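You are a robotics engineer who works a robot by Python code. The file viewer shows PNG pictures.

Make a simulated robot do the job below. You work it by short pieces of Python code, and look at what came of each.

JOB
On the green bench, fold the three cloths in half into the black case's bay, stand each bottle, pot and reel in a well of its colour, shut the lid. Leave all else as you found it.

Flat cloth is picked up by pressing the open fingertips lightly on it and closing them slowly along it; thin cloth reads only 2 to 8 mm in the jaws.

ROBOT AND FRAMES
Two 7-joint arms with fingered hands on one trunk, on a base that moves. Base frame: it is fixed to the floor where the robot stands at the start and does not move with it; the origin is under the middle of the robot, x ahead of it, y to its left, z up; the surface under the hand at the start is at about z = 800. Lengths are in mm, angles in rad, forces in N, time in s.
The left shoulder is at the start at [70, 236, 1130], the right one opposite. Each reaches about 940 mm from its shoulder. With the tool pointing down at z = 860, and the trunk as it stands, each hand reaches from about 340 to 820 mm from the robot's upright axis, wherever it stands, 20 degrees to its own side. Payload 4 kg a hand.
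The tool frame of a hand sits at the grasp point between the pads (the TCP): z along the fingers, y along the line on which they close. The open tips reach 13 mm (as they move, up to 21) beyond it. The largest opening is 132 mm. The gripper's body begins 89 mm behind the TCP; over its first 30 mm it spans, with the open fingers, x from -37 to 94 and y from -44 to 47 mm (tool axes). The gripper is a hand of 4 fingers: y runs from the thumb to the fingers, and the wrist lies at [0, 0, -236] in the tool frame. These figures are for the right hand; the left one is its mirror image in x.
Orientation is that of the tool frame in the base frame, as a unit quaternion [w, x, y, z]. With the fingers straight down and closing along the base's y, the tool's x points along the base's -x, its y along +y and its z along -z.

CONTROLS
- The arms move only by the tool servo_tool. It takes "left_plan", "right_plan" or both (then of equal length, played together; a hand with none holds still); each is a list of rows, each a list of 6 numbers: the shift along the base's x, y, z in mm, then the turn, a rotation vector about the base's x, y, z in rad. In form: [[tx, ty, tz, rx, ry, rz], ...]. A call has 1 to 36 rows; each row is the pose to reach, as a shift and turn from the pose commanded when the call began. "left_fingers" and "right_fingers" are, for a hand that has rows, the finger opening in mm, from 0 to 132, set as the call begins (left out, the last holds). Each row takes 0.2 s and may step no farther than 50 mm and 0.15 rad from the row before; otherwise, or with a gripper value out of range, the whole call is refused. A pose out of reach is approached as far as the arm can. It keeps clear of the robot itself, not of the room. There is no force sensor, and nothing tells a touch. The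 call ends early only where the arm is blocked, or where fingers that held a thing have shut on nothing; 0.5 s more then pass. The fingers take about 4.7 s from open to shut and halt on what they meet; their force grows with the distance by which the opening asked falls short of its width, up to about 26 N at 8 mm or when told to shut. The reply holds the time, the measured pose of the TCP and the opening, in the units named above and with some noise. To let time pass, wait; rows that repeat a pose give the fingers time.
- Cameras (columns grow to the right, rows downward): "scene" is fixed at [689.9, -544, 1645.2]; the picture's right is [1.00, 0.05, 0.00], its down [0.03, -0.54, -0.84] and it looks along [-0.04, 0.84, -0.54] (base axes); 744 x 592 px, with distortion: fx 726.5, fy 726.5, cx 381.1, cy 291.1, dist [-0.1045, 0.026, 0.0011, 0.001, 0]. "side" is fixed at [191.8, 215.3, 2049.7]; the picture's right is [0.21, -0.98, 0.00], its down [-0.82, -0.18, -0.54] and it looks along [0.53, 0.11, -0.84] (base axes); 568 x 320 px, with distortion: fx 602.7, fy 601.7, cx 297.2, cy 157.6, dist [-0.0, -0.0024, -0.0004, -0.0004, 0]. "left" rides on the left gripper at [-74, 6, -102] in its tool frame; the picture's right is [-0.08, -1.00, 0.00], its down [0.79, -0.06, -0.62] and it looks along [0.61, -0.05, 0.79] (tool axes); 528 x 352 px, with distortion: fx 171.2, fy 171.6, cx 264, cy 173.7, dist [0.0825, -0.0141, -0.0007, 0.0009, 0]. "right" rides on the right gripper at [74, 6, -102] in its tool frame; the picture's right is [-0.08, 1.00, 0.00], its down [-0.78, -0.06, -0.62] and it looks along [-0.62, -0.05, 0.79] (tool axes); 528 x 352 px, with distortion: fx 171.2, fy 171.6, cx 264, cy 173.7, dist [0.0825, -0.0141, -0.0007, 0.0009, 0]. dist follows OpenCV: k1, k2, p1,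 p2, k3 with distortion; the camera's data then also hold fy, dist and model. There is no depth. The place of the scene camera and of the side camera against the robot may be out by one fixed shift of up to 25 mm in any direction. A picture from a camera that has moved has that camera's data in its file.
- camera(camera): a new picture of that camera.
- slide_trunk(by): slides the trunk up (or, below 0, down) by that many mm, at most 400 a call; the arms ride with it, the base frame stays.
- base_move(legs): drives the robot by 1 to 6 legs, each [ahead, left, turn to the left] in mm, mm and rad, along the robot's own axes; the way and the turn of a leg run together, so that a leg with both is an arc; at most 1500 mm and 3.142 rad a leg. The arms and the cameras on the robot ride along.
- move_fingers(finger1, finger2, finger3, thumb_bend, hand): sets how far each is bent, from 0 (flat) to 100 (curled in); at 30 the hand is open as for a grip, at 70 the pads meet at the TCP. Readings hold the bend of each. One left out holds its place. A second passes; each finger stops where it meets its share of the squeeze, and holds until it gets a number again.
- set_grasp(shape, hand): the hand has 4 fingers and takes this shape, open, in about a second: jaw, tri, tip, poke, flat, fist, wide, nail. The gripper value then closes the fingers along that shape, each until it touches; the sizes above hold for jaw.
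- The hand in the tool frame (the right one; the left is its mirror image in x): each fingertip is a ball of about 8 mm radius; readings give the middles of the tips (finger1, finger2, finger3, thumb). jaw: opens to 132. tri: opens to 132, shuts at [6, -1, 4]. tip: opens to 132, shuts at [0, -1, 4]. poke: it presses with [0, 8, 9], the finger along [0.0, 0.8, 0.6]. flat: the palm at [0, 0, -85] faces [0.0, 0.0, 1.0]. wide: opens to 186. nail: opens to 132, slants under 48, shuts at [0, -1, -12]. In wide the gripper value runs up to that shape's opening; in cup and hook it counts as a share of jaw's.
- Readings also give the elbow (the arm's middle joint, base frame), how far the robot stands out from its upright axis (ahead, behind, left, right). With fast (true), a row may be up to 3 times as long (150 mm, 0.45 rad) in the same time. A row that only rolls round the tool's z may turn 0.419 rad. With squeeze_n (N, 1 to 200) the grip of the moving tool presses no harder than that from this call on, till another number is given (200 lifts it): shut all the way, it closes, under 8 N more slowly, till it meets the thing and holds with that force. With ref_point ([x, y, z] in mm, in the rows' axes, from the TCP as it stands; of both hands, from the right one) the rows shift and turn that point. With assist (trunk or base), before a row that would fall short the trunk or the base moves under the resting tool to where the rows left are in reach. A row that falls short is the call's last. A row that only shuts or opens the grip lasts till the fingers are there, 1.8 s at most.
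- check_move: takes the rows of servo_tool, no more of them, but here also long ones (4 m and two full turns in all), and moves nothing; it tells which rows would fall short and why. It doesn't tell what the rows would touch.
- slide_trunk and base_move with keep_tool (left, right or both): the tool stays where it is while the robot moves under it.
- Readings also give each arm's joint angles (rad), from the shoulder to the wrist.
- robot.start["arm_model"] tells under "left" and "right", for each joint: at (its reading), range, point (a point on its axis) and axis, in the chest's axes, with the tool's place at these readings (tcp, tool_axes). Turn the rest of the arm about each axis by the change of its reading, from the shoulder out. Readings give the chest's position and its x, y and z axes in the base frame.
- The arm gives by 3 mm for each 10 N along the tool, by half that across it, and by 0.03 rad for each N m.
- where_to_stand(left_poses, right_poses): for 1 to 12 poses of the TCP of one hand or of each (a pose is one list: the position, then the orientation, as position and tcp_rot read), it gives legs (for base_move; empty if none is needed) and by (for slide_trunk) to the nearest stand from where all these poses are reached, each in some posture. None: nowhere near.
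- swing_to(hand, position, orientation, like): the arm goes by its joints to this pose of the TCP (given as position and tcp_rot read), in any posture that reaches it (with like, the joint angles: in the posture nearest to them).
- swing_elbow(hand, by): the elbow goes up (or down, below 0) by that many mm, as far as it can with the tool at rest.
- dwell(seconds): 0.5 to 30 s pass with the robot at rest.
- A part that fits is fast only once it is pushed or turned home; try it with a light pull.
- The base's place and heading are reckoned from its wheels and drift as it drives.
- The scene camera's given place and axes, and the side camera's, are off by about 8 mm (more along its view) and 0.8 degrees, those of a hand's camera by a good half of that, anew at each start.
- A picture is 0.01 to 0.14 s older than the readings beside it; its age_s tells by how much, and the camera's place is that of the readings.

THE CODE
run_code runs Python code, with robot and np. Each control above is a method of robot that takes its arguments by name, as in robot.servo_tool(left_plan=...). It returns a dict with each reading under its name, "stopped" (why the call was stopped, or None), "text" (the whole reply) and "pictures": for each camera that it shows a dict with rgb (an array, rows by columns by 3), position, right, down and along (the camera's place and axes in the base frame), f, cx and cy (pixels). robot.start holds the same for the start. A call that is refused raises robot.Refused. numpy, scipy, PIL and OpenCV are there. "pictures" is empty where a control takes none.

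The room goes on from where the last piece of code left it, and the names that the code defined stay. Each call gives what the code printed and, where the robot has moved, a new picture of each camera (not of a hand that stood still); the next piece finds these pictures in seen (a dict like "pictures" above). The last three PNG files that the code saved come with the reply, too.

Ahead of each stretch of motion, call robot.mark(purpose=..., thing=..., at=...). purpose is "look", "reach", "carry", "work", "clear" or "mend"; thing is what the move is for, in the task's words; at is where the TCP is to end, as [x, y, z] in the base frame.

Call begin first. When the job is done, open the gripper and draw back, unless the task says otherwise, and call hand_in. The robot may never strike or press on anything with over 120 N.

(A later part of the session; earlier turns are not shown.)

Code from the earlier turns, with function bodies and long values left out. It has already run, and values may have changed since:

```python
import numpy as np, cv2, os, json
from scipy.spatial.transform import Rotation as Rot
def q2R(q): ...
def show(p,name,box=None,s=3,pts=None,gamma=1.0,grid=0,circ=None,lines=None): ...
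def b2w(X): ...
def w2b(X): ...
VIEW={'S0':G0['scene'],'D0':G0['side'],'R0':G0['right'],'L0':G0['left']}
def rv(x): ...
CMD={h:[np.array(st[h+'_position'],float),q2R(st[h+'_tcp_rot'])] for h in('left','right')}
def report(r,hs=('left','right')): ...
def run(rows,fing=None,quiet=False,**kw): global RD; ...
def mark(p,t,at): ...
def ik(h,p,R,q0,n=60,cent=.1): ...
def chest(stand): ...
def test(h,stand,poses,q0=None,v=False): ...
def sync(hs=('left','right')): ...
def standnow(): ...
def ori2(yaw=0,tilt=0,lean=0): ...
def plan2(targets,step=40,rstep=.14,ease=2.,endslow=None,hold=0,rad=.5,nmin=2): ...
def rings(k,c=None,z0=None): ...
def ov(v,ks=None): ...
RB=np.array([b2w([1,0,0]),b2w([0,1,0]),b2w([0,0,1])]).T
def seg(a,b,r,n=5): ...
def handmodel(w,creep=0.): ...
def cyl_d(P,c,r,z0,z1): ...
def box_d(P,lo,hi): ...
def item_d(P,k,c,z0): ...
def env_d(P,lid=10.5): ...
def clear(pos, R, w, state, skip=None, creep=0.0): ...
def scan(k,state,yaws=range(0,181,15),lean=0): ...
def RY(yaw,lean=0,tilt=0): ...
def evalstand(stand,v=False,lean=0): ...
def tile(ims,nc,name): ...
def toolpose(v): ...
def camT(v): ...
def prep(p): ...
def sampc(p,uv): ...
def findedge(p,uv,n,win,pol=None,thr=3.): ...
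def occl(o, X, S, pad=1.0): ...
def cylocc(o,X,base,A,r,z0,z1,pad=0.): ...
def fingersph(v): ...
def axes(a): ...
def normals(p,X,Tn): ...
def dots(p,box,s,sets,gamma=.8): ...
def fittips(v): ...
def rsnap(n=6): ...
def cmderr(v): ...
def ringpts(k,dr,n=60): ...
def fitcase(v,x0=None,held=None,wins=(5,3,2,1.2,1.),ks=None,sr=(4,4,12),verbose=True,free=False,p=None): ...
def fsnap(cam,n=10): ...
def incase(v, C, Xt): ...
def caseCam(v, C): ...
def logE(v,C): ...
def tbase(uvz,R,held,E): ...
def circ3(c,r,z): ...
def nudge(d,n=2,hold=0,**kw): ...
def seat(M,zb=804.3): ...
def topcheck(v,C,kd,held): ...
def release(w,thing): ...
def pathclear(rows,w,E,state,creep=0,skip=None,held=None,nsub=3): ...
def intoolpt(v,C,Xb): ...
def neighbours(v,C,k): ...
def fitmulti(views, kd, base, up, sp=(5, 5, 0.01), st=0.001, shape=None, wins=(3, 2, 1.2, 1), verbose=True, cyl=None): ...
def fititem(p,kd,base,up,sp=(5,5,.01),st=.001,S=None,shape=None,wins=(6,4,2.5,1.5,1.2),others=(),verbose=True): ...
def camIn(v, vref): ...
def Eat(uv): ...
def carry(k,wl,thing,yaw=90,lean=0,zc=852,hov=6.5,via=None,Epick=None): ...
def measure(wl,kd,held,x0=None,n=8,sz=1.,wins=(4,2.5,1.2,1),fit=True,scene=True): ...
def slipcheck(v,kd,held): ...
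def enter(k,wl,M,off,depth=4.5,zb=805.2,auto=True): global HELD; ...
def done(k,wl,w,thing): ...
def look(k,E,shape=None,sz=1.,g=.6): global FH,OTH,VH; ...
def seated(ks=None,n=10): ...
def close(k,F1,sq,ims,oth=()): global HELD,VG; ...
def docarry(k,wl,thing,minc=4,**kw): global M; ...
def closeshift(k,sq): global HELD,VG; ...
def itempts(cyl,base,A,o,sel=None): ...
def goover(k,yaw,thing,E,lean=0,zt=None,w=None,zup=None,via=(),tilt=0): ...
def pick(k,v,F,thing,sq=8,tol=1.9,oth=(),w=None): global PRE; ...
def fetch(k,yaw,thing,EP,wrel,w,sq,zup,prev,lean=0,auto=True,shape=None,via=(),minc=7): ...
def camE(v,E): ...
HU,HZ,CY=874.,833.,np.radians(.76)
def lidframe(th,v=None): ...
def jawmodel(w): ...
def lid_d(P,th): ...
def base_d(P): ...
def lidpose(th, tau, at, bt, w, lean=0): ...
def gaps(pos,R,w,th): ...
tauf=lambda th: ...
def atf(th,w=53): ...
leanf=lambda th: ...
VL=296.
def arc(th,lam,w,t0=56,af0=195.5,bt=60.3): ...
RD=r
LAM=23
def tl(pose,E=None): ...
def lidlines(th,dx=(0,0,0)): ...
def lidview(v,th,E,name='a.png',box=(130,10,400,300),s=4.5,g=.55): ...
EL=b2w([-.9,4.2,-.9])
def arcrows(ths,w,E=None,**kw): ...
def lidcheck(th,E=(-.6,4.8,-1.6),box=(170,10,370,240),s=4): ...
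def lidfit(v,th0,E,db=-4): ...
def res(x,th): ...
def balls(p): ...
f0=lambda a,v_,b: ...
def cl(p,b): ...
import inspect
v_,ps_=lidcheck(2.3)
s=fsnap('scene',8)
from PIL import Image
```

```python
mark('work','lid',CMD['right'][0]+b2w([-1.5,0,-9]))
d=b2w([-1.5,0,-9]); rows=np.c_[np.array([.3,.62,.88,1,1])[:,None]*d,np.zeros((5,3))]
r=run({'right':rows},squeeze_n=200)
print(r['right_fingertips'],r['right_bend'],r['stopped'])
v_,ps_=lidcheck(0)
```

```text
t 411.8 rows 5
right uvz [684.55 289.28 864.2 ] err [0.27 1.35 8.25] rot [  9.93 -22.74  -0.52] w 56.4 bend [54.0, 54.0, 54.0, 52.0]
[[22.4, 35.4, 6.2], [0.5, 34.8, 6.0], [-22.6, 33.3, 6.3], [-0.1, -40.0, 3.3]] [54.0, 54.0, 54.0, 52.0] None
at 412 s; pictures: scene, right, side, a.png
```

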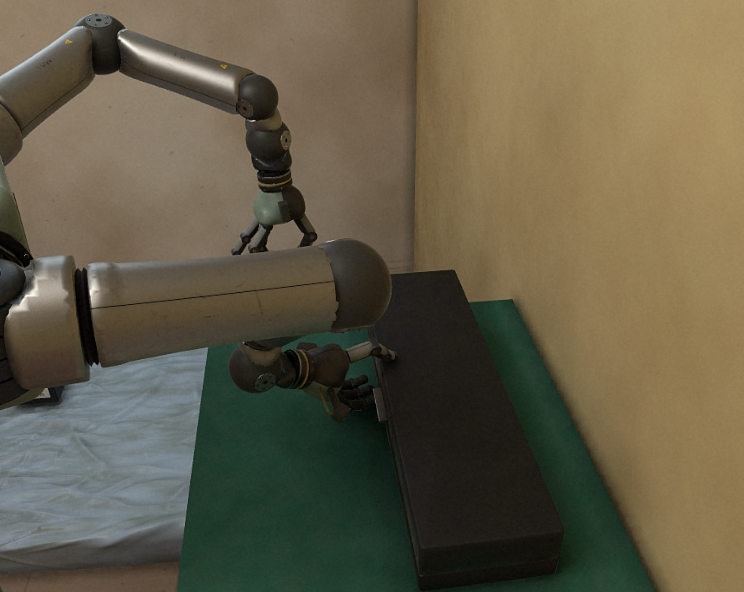

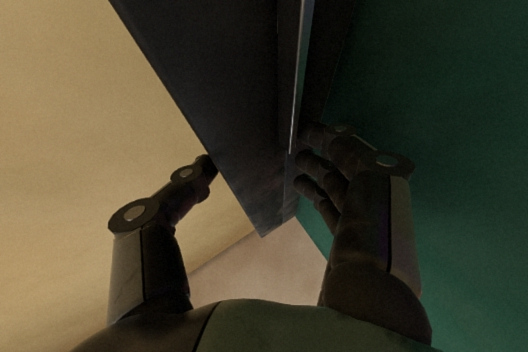

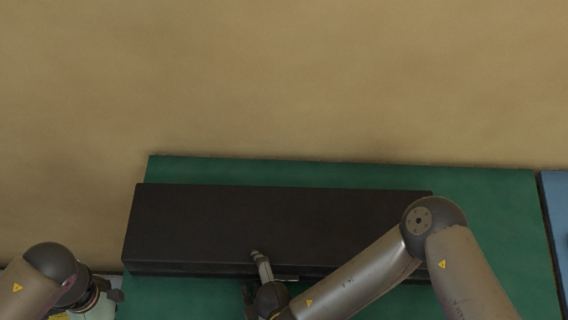

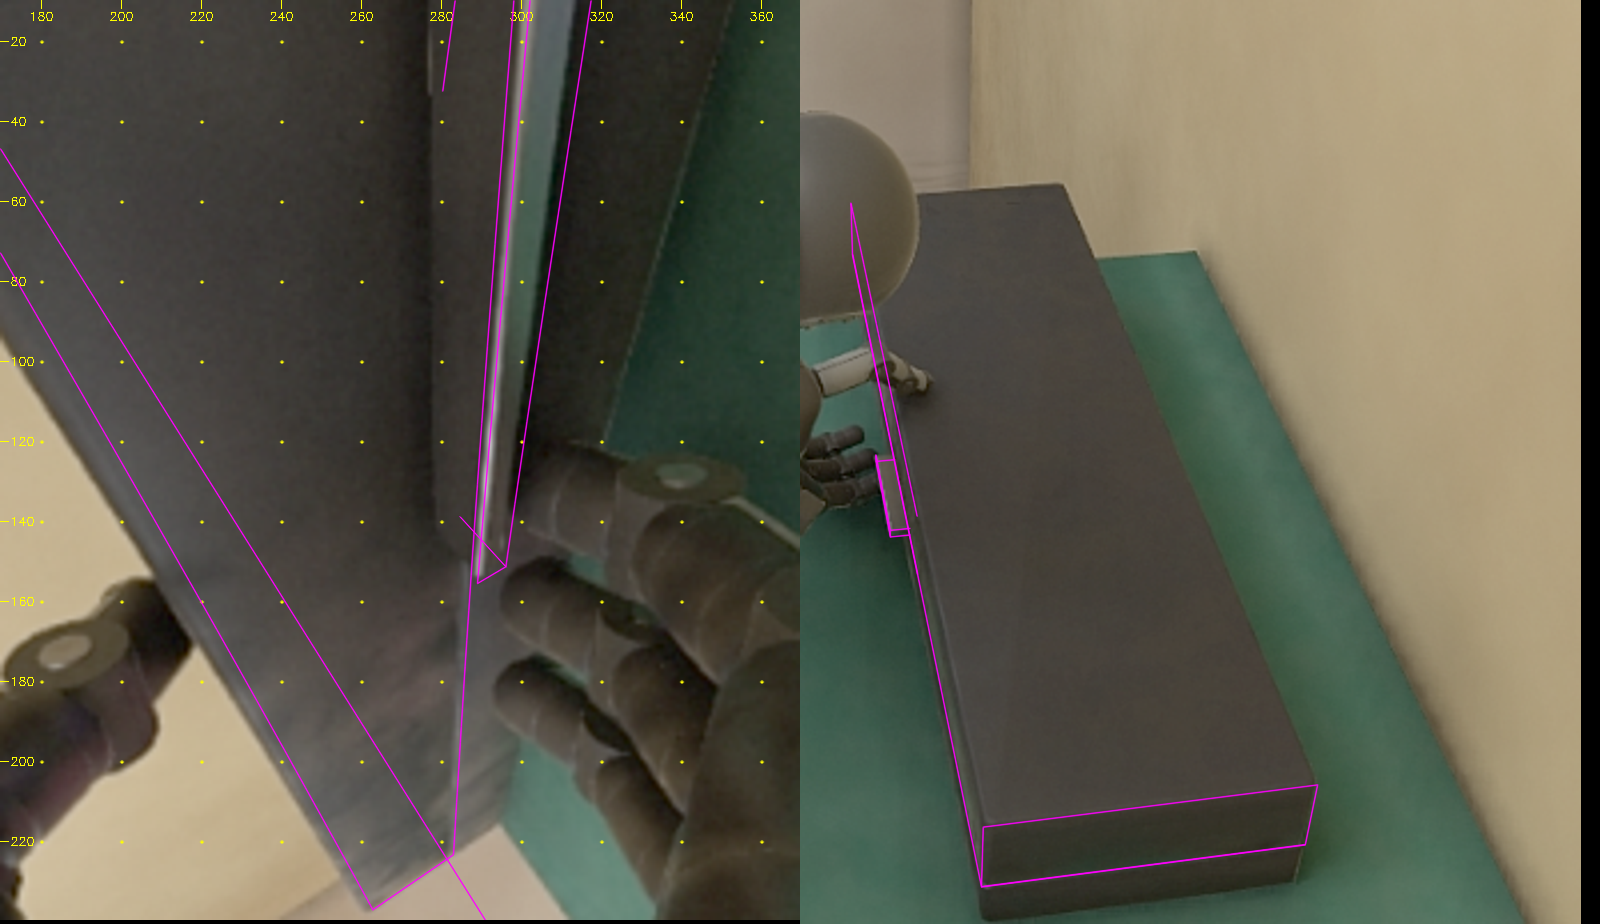

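```python
sname=[k for k in VIEW if k.startswith('S')][-4:]; print(sname)
ims=[show(VIEW[k],None,(400,510,580,592),5,gamma=.5) for k in sname[-2:]]
rn=[k for k in VIEW if k.startswith('R')][-2:]; print(rn)
ims2=[show(VIEW[k],None,(240,130,330,245),7,gamma=.5) for k in rn]
tile(ims,1,'a.png'); tile(ims2,2,'b.png')
print(gaps(*arc(0,LAM,54,58),54,0))
P=w2b(np.array(RD['right_position'])+EL); R=q2R(RD['right_tcp_rot']); print(gaps(P,R,54,0))
print([np.round(P+RB.T@R@np.array(t),1) for t in RD['right_fingertips']])
```

```text
['S135', 'S136', 'S137', 'S138']
['R137', 'R138']
thumb 0.1 fingers 0.8 body 49 | base 2.0 wall 280 bench 16 | fingertip a 203.1 b -1.1
thumb -0.2 fingers 1.9 body 50 | base 2.4 wall 282 bench 15 | fingertip a 203.6 b -2.1
[array([678.2, 275.6, 825.3]), array([670.8, 295.5, 830.5]), array([663.7, 316.7, 836.4]), array([706.6, 294.8, 896.2])]
at 412 s; pictures: a.png, b.png
```

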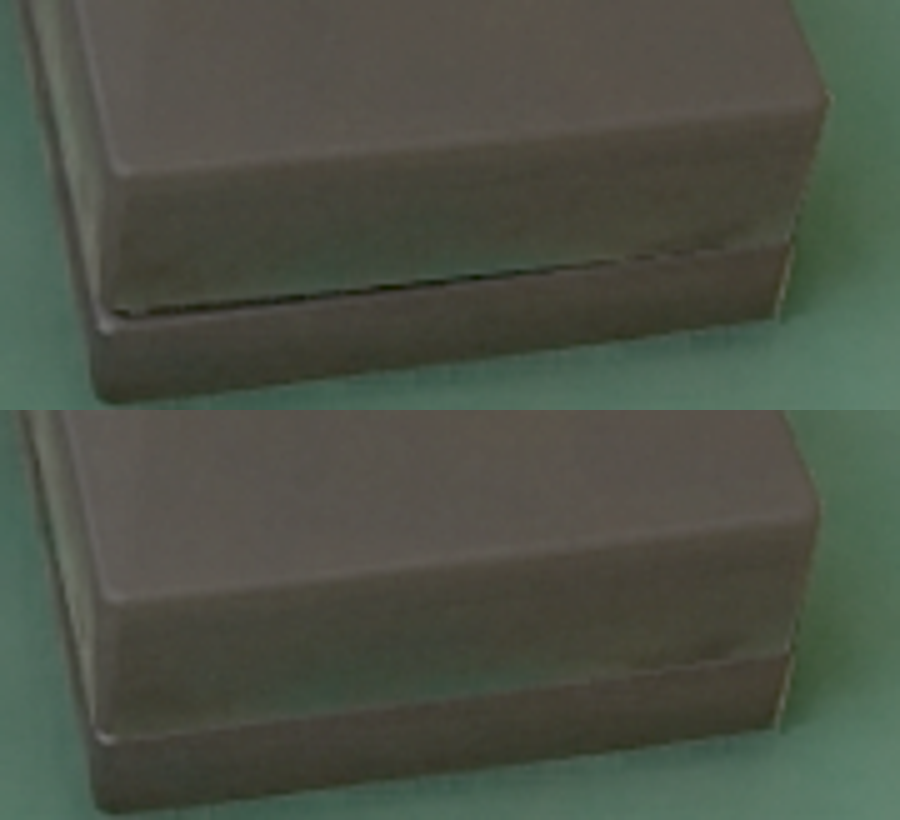

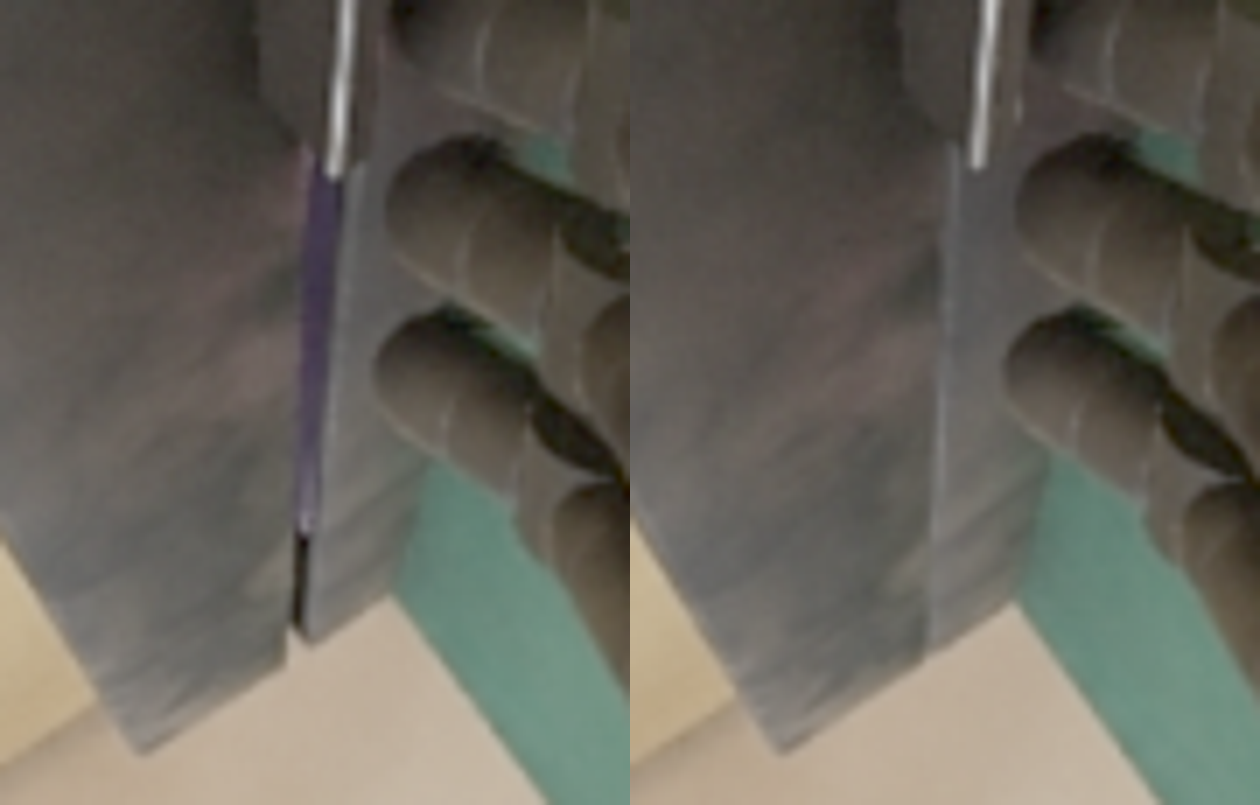

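```python
d=b2w([1.0,0,15.5]); mark('work','lid',CMD['right'][0]+d)
rows=np.c_[np.array([.3,.65,.9,1])[:,None]*d,np.zeros((4,3))]
r=run({'right':rows})
print(r['right_fingertips'],r['right_bend'],r['stopped'])
v_,ps_=lidcheck(0)
sname=[k for k in VIEW if k.startswith('S')]; rn=[k for k in VIEW if k.startswith('R')][-2:]
ims=[show(VIEW[k],None,(400,510,580,592),5,gamma=.5) for k in sname[-2:]]
ims2=[show(VIEW[k],None,(240,100,330,245),7,gamma=.5) for k in rn]
tile(ims,1,'b.png'); tile(ims2,2,'c.png')
```

```text
t 413.1 rows 4
right uvz [687.42 288.91 873.  ] err [2.14 0.98 1.55] rot [ 4.2  -8.67  0.26] w 49.4 bend [52.0, 54.0, 54.0, 57.0]
[[23.2, 38.5, 6.3], [0.5, 34.8, 6.0], [-22.6, 33.3, 6.3], [-0.5, -30.9, 3.3]] [52.0, 54.0, 54.0, 57.0] None
at 413 s; pictures: scene, right, side, a.png, b.png, c.png
```

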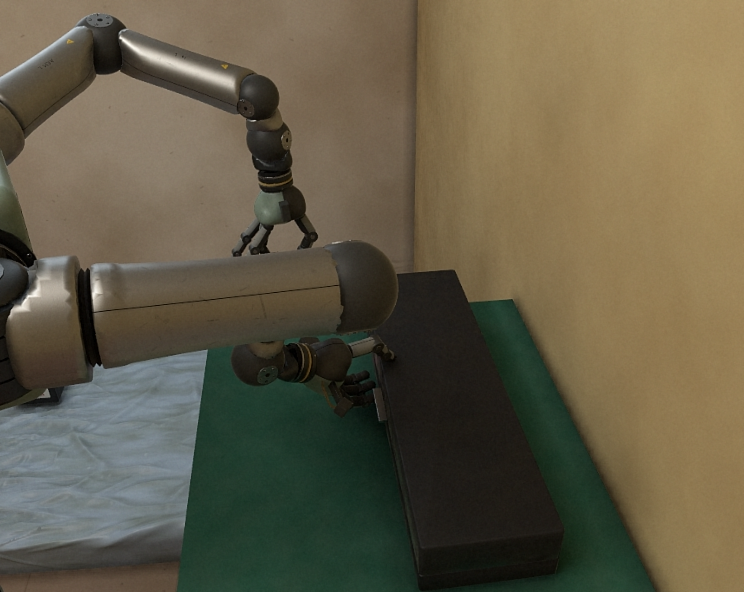

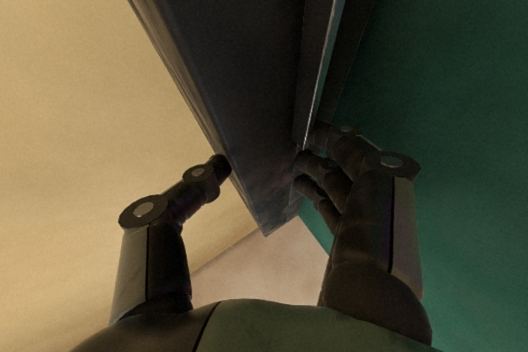

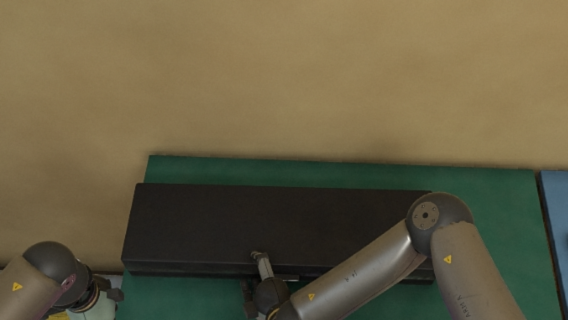

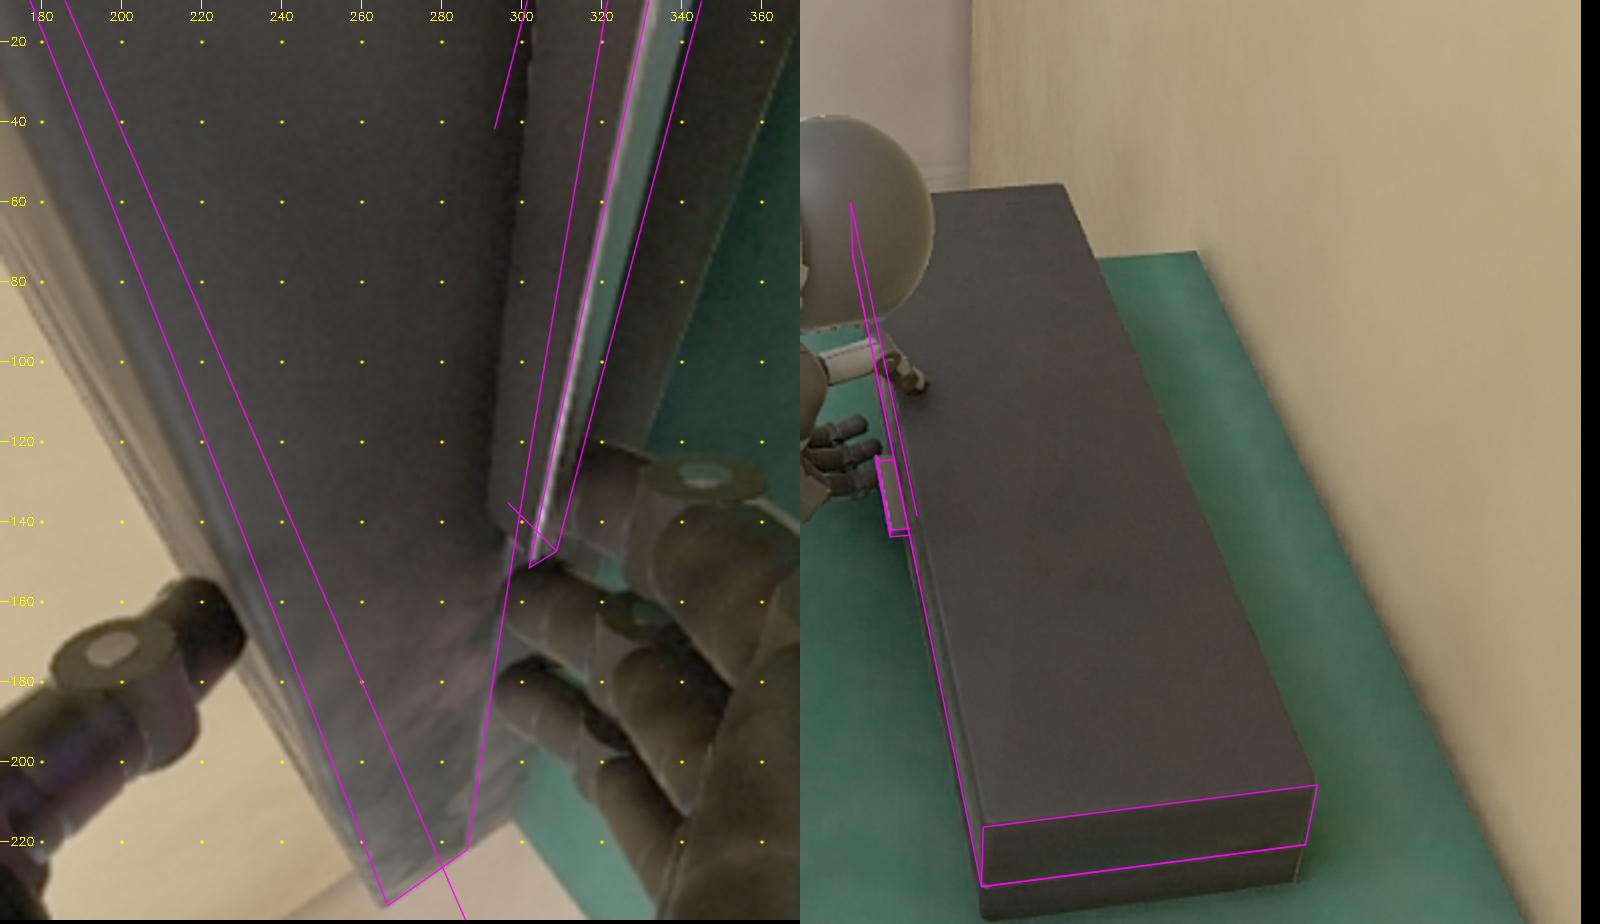

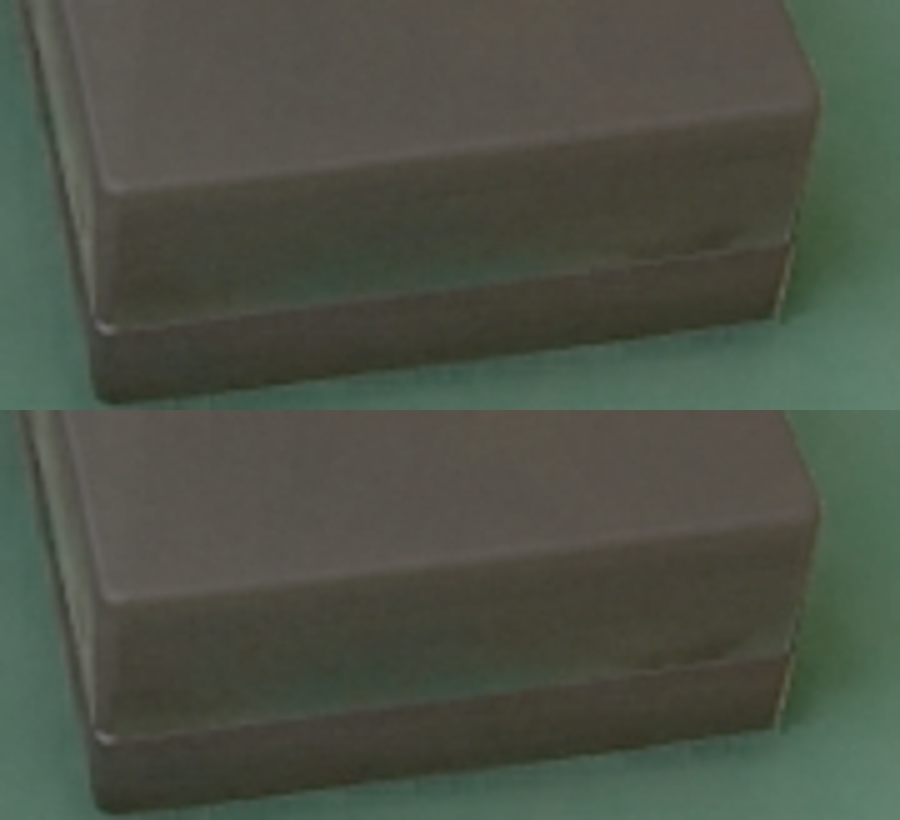

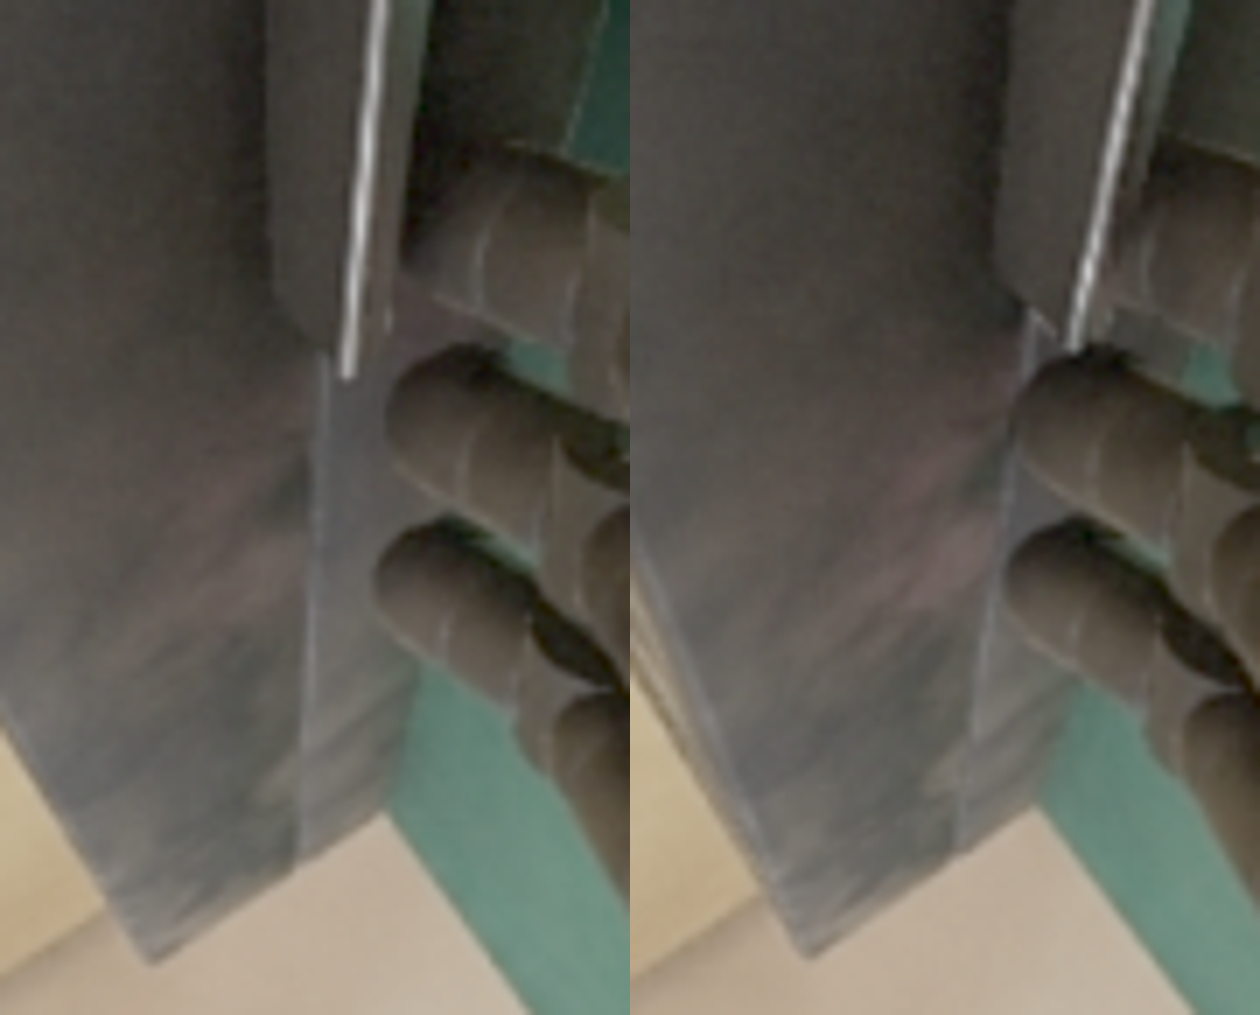

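```python
P0,R0=CMD['right']; u0=w2b(P0)
Rend=rv([0,0,CY])@ori2(90,30,12)
way=[(u0+[-22,0,0],R0),(u0+[-55,-5,30],rv([0,0,CY])@ori2(90,50,20)),(np.array([605,265,965.]),Rend)]
rows=plan2({'right':[(b2w(p),R) for p,R in way]},step=32,ease=3,endslow=2)['right']
pre=np.array([np.r_[b2w([0,0,-1.5]),0,0,0]]); rows=np.r_[pre,rows]; rows[1:3,2]-=[1.5,1.0]
poses=[]
for i,rw in enumerate(rows):
    p=w2b(P0+rw[:3]+EL); R=rv(rw[3:])@R0; w=min(90,54+28*.2*(i+1)); poses.append((w2b(P0+rw[:3]),R))
    print(i,np.round(p,1),'w %.0f'%w,gaps(p,R,w,0))
test('right',standnow(),poses,v=True)
print(robot.check_move(right_plan=np.round(rows,4).tolist())['text'])
ROUT=rows
```

```text
0 [684.4 292.1 869.1] w 60 thumb 7.4 fingers -1.8 body 50 | base 4.0 wall 279 bench 19 | fingertip a 205.1 b 1.6
1 [679.9 292.1 869.1] w 65 thumb 9.8 fingers 1.7 body 55 | base 9.9 wall 282 bench 17 | fingertip a 211.1 b -0.8
2 [666.6 291.9 870.8] w 71 thumb 13.8 fingers 13.5 body 68 | base 25.0 wall 294 bench 17 | fingertip a 226.1 b -1.3
3 [647.9 289.9 883.7] w 76 thumb 28.7 fingers 34.4 body 91 | base 48.4 wall 309 bench 30 | fingertip a 248.5 b 10.4
4 [631.  285.7 903.8] w 82 thumb 50.3 fingers 60.2 body 118 | base 75.9 wall 320 bench 51 | fingertip a 271.2 b 30.8
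5 [620.1 280.4 924.3] w 88 thumb 69.2 fingers 84.8 body 141 | base 101.2 wall 326 bench 73 | fingertip a 288.3 b 52.8
6 [612.  274.8 944.2] w 90 thumb 85.3 fingers 106.2 body 164 | base 125.1 wall 329 bench 96 | fingertip a 301.4 b 75.9
7 [606.1 270.6 959.1] w 90 thumb 97.0 fingers 119.9 body 181 | base 143.5 wall 333 bench 115 | fingertip a 310.2 b 94.2
8 [604.1 269.2 964.1] w 90 thumb 100.9 fingers 124.8 body 187 | base 149.7 wall 334 bench 121 | fingertip a 313.0 b 100.4
right [685.28 287.93 869.95] q [1.46, 0.27, -2.17, 1.87, -0.68, -1.32, -0.11] err 0 margin 0.40 j3 elbow [ 629.5   -34.09 1213.24]
right [680.8  287.93 869.95] q [1.43, 0.3, -2.14, 1.88, -0.61, -1.35, -0.2] err 0 margin 0.42 j3 elbow [ 629.88  -44.05 1203.91]
right [667.51 287.72 871.7 ] q [1.38, 0.32, -2.08, 1.91, -0.64, -1.39, -0.24] err 0 margin 0.49 j3 elbow [ 627.99  -52.33 1188.14]
right [648.82 285.73 884.64] q [1.19, 0.42, -1.79, 1.97, -0.76, -1.44, -0.38] err 0 margin 0.54 j4 elbow [ 616.04  -88.01 1137.81]
right [631.85 281.54 904.7 ] q [0.78, 0.45, -1.27, 2.04, -0.81, -1.54, -0.77] err 0 margin 0.47 j4 elbow [ 558.59 -126.77 1042.34]
right [621.02 276.2  925.2 ] q [0.44, 0.31, -0.86, 2.1, -0.71, -1.65, -1.25] err 0 margin 0.35 j6 elbow [ 475.86 -117.57  970.53]
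right [612.93 270.62 945.08] q [0.31, 0.15, -0.68, 2.14, -0.54, -1.79, -1.62] err 0 margin 0.22 j6 elbow [423.63 -83.89 944.68]
right [606.99 266.41 960.  ] q [0.3, 0.08, -0.65, 2.15, -0.35, -1.89, -1.83] err 0 margin 0.11 j6 elbow [413.57 -62.49 942.98]
right [605. 265. 965.] q [0.33, 0.08, -0.67, 2.15, -0.23, -1.93, -1.91] err 0 margin 0.08 j6 elbow [420.41 -60.46 945.91]
every row is in reach
right fingertips at the last pose, as now bent (base frame): [[530.0, 334.0, 937.0], [526.0, 356.0, 943.0], [521.0, 378.0, 948.0], [581.0, 365.0, 978.0]]
at 413 s; pictures: scene, side
```

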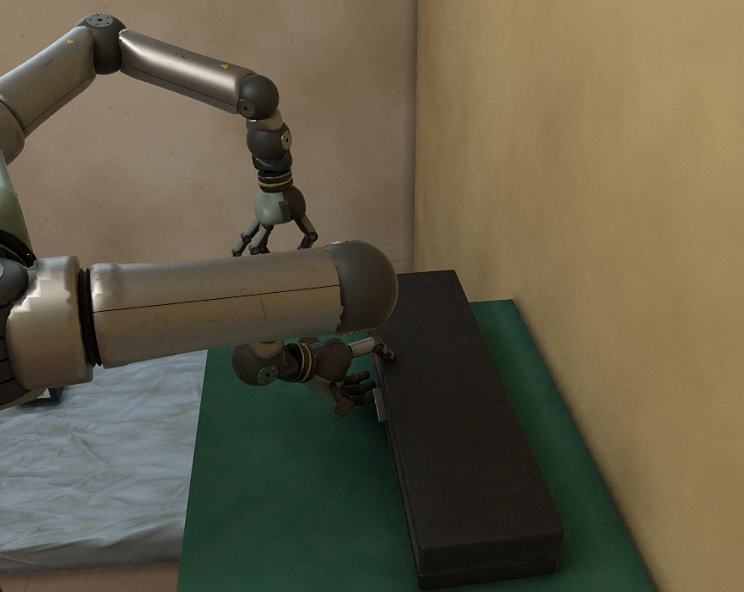

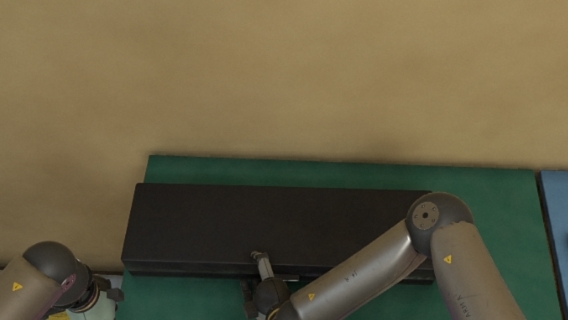

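```python
def jpath(rows):
    c,Rz=chest(standnow()); q=np.array(RD['right_joint angles']); Q=[q]; M=9; EB=[]
    for rw in rows:
        q,e,mg,P=ik('right',Rz.T@(P0+rw[:3]-c),Rz.T@rv(rw[3:])@R0,q,40); Q.append(np.array(q)); M=min(M,mg.min()); EB.append(w2b(Rz@P[3]+c))
    Q=np.array(Q); return np.abs(np.diff(Q,axis=0)).sum(),np.abs(np.diff(Q,axis=0)).max(),M,Q[-1],EB[-1]
def mk(end,tilt,lean,yaw=90):
    Rend=rv([0,0,CY])@RY(yaw,lean,tilt)
    Rm=rv(Rot.from_matrix(Rend@R0.T).as_rotvec()*.3)@R0
    way=[(u0+[-20,0,0],R0),(u0+[-48,(end[1]-u0[1])*.3,22],Rm),(np.array(end,float),Rend)]
    rows=plan2({'right':[(b2w(p),R) for p,R in way]},step=32,ease=3,endslow=2)['right']
    rows=np.r_[[np.r_[b2w([0,0,-2.]),0,0,0]],rows]; rows[1:3,2]-=[2,1.2]; return rows
res=[]
for end in [(600,290,900),(600,310,920),(610,290,940),(600,250,900),(590,320,890)]:
    for tilt in (45,30,15):
        for lean in (23,10,0):
            for yaw in (90,110):
                rw=mk(end,tilt,lean,yaw); j=jpath(rw); res.append((j[0],end,tilt,lean,yaw,len(rw),j))
res.sort(key=lambda x:x[0])
for x in res[:14]: print(x[1:6],'sum %.2f max %.2f margin %.2f'%x[6][:3],np.round(x[6][3],2).tolist(),np.round(x[6][4]))
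```

```text
((590, 320, 890), 45, 23, 90, 7) sum 3.48 max 0.28 margin 0.39 [0.79, 0.37, -1.35, 2.0, -0.72, -1.51, -0.77] [ 555.  -98. 1038.]
((590, 320, 890), 45, 23, 110, 8) sum 3.60 max 0.26 margin 0.39 [1.05, 0.57, -1.63, 2.09, -0.42, -1.1, -1.03] [ 602. -146. 1111.]
((600, 310, 920), 45, 23, 110, 8) sum 3.63 max 0.23 margin 0.38 [1.06, 0.59, -1.51, 2.14, -0.67, -1.08, -0.86] [ 606. -154. 1121.]
((600, 290, 900), 45, 23, 90, 7) sum 3.78 max 0.30 margin 0.39 [0.74, 0.46, -1.27, 2.09, -0.74, -1.5, -0.82] [ 550. -132. 1033.]
((610, 290, 940), 45, 23, 110, 8) sum 3.79 max 0.22 margin 0.32 [1.1, 0.65, -1.47, 2.19, -0.79, -1.04, -0.76] [ 609. -171. 1135.]
((600, 250, 900), 45, 23, 90, 7) sum 3.94 max 0.28 margin 0.32 [0.73, 0.57, -1.28, 2.2, -0.74, -1.48, -0.79] [ 553. -171. 1044.]
((590, 320, 890), 30, 23, 110, 9) sum 4.03 max 0.23 margin 0.39 [1.12, 0.5, -1.46, 1.99, -1.01, -0.8, -0.52] [ 614. -117. 1131.]
((600, 290, 900), 45, 23, 110, 8) sum 4.05 max 0.31 margin 0.35 [1.03, 0.67, -1.59, 2.16, -0.44, -1.07, -1.05] [ 599. -182. 1118.]
((600, 290, 900), 30, 23, 110, 9) sum 4.08 max 0.23 margin 0.39 [1.15, 0.59, -1.47, 2.07, -1.0, -0.76, -0.51] [ 617. -149. 1146.]
((600, 250, 900), 30, 23, 110, 9) sum 4.15 max 0.24 margin 0.35 [1.12, 0.72, -1.44, 2.16, -0.98, -0.76, -0.56] [ 609. -192. 1147.]
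((600, 310, 920), 45, 23, 90, 7) sum 4.22 max 0.36 margin 0.39 [0.66, 0.38, -1.15, 2.08, -0.71, -1.55, -0.97] [ 531. -113. 1012.]
((590, 320, 890), 45, 10, 110, 7) sum 4.24 max 0.35 margin 0.39 [0.66, 0.35, -1.16, 2.01, -0.8, -1.47, -1.12] [ 527. -106. 1009.]
((600, 310, 920), 30, 23, 110, 9) sum 4.39 max 0.26 margin 0.39 [1.27, 0.53, -1.53, 2.04, -1.04, -0.72, -0.4] [ 629. -121. 1176.]
((610, 290, 940), 30, 23, 110, 9) sum 4.64 max 0.27 margin 0.37 [1.35, 0.59, -1.56, 2.1, -1.04, -0.65, -0.36] [ 634. -141. 1202.]
at 413 s; pictures: none, as the robot has not moved
```

```python
rows=mk((598,310,922),45,23,108)
for i,rw in enumerate(rows):
    p=w2b(P0+rw[:3]+EL); R=rv(rw[3:])@R0; w=min(90,54+28*.2*(i+1))
    print(i,np.round(p,1),'w %.0f'%w,gaps(p,R,w,0))
cm=robot.check_move(right_plan=np.round(rows,4).tolist())['text']; print(cm)
assert 'every row is in reach' in cm
mark('clear','lid',P0+rows[-1,:3])
r=run({'right':rows},{'right':90})
print(r['right_fingertips'],r['right_joint angles'],r['stopped'])
v_,ps_=lidcheck(0,box=(130,0,400,260),s=3.4)
sname=[k for k in VIEW if k.startswith('S')]
ims=[show(VIEW[k],None,(400,510,580,592),5,gamma=.5) for k in sname[-2:]]
tile(ims,1,'b.png'); show(VIEW[v_],'c.png',None,3,gamma=.6)
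```

```text
0 [684.4 292.1 868.6] w 60 thumb 6.9 fingers -1.3 body 50 | base 4.0 wall 279 bench 19 | fingertip a 205.1 b 1.1
1 [680.1 292.1 868.6] w 65 thumb 9.3 fingers 2.1 body 54 | base 9.7 wall 282 bench 17 | fingertip a 210.8 b -1.3
2 [667.5 292.5 870.5] w 71 thumb 13.5 fingers 12.6 body 66 | base 23.8 wall 293 bench 17 | fingertip a 225.0 b -1.7
3 [649.5 295.6 882.2] w 76 thumb 27.8 fingers 30.2 body 82 | base 44.0 wall 308 bench 28 | fingertip a 245.9 b 8.3
4 [630.1 301.5 897. ] w 82 thumb 47.7 fingers 52.7 body 96 | base 67.8 wall 324 bench 42 | fingertip a 269.3 b 22.3
5 [613.3 307.8 909.4] w 88 thumb 64.8 fingers 74.0 body 107 | base 89.7 wall 338 bench 54 | fingertip a 290.2 b 34.4
6 [601.1 312.6 918.2] w 90 thumb 76.9 fingers 89.4 body 114 | base 105.3 wall 348 bench 63 | fingertip a 304.6 b 43.9
7 [597.1 314.2 921.1] w 90 thumb 80.9 fingers 94.4 body 117 | base 110.3 wall 352 bench 66 | fingertip a 309.1 b 47.4
every row is in reach
right fingertips at the last pose, as now bent (base frame): [[534.0, 379.0, 885.0], [520.0, 395.0, 894.0], [505.0, 411.0, 902.0], [559.0, 415.0, 942.0]]
t 415.2 rows 8
right uvz [597.44 310.53 922.5 ] err [-0.56  0.53  0.5 ] rot [ 1.54 -1.2  -4.49] w 88.8 bend [43.0, 43.0, 43.0, 44.0]
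[[22.7, 52.8, 7.1], [0.5, 52.8, 4.6], [-23.4, 53.1, 5.8], [0.1, -55.2, 3.8]] [1.745, 0.278, -2.208, 2.147, -0.623, -0.981, -0.094] None
at 415 s; pictures: scene, right, side, a.png, b.png, c.png
```

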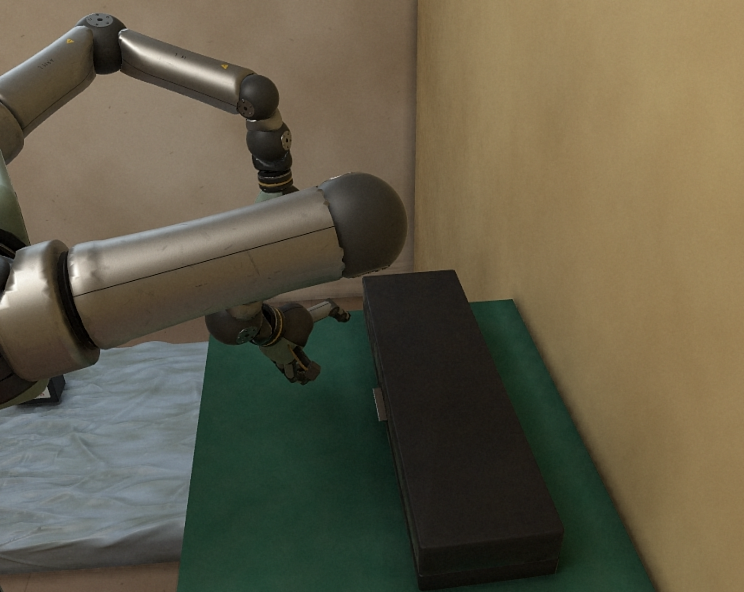

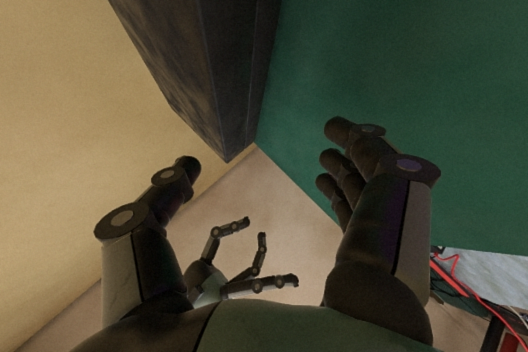

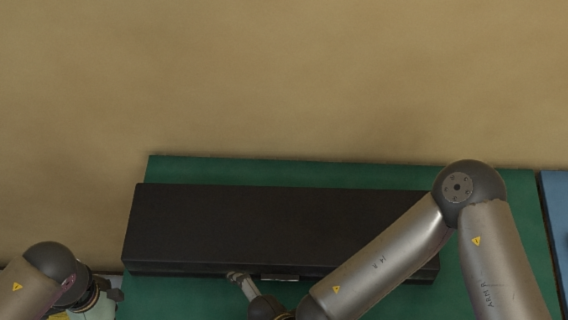

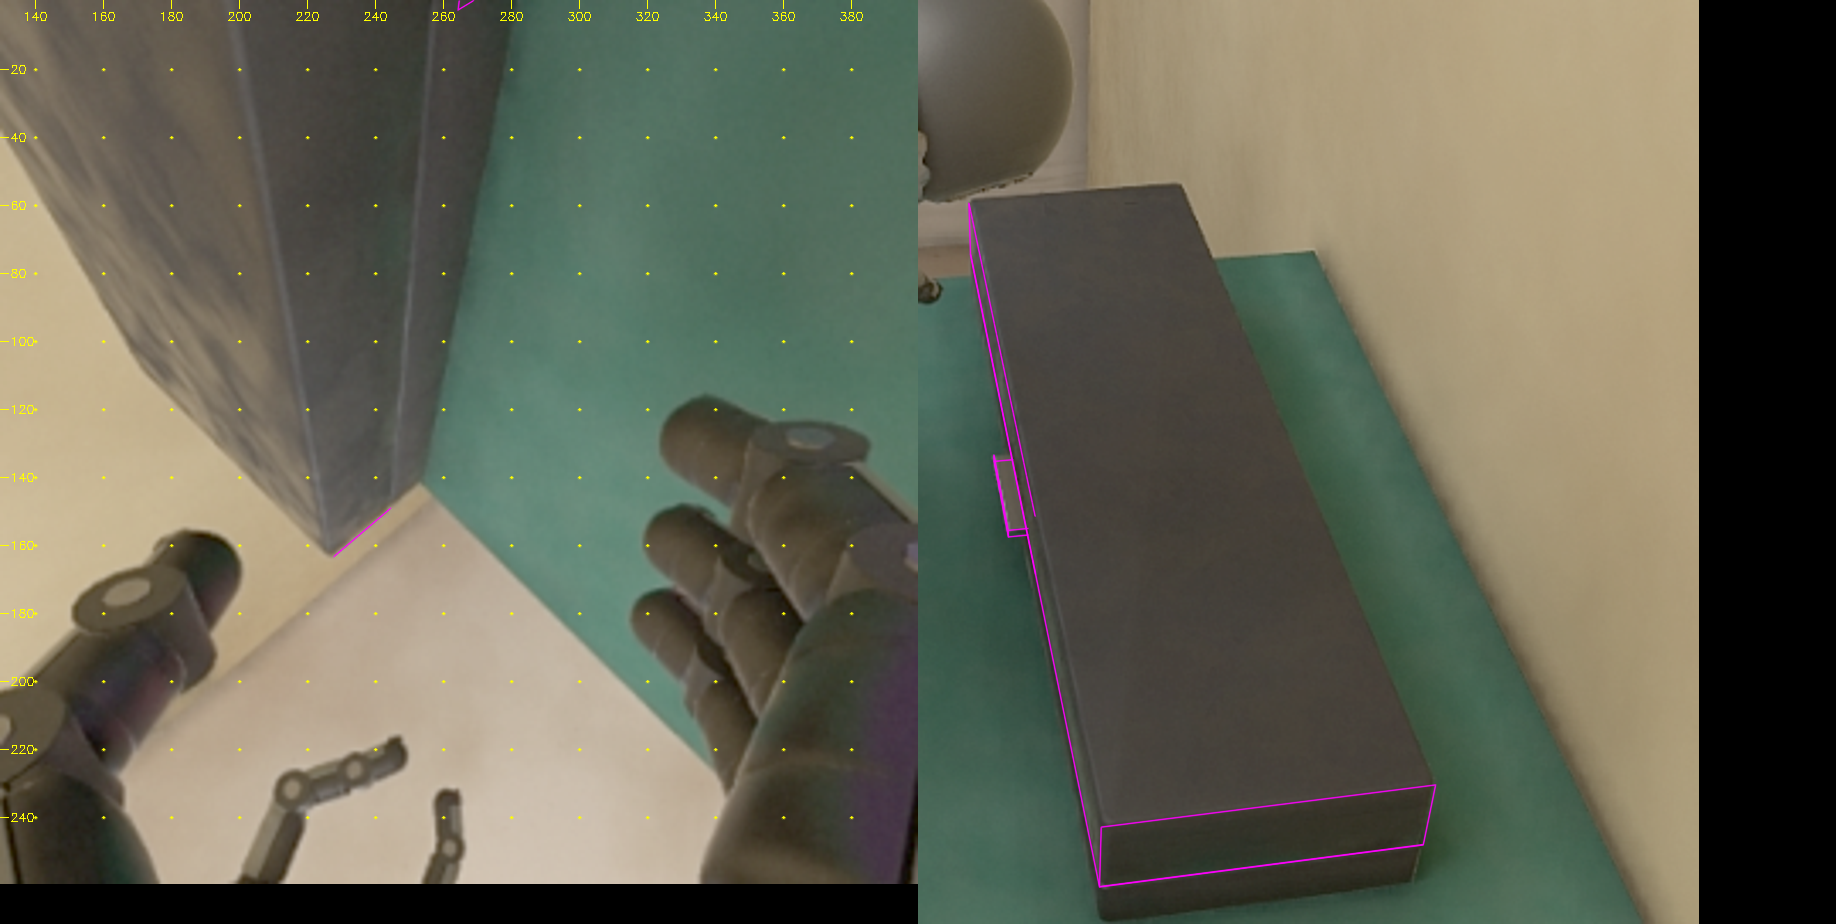

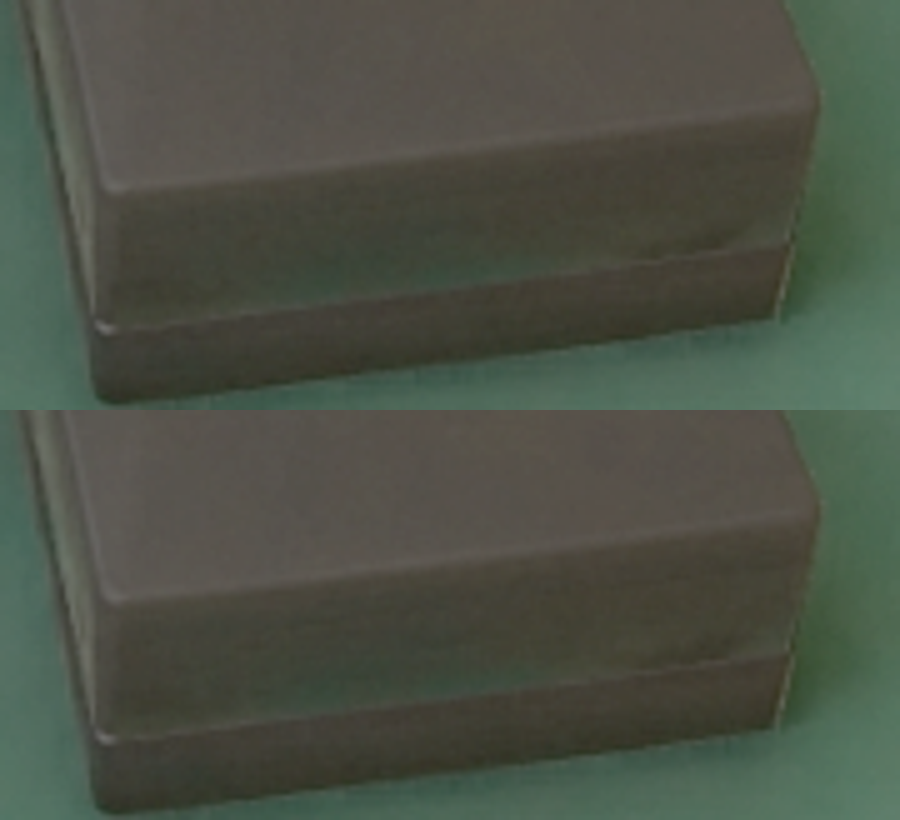

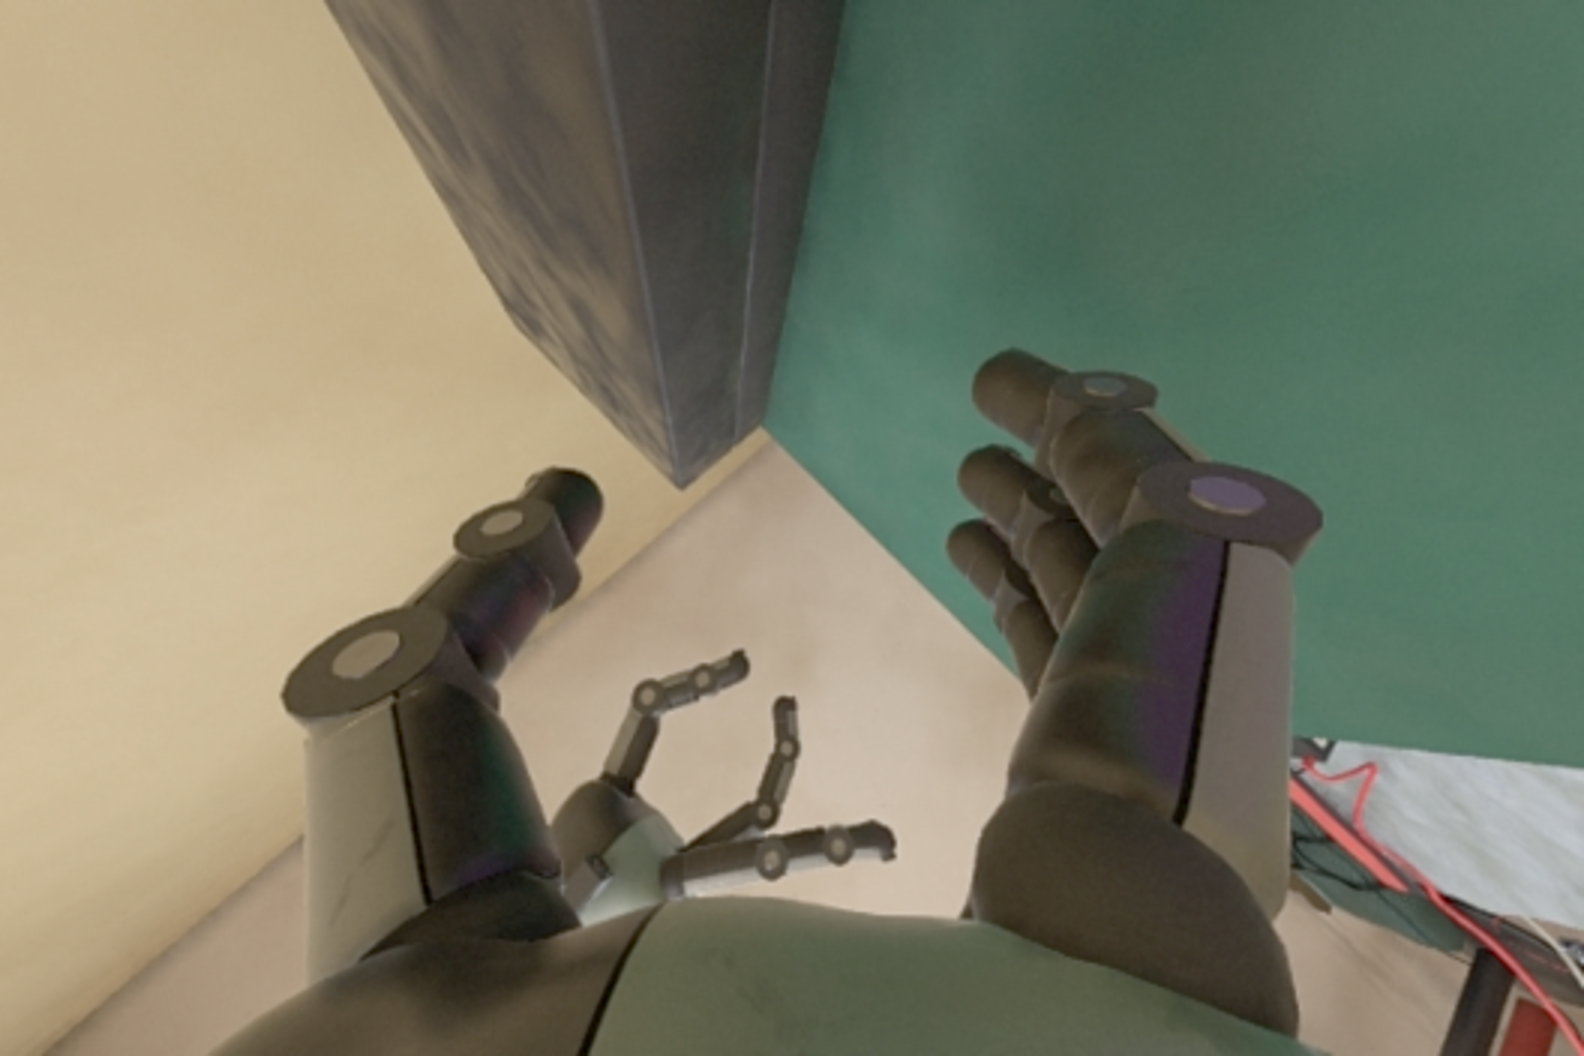

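```python
st=robot.start['pictures']
now={c:robot.camera(camera=c)['pictures'][c] for c in ('scene','side','left')}
tile([show(st['scene'],None,None,1.2,gamma=.75),show(now['scene'],None,None,1.2,gamma=.75)],2,'a.png')
tile([show(st['side'],None,None,1.55,gamma=.75),show(now['side'],None,None,1.55,gamma=.75)],2,'b.png')
show(now['left'],'c.png',None,2.6,gamma=.7)
```

```text
at 415 s; pictures: a.png, b.png, c.png
```

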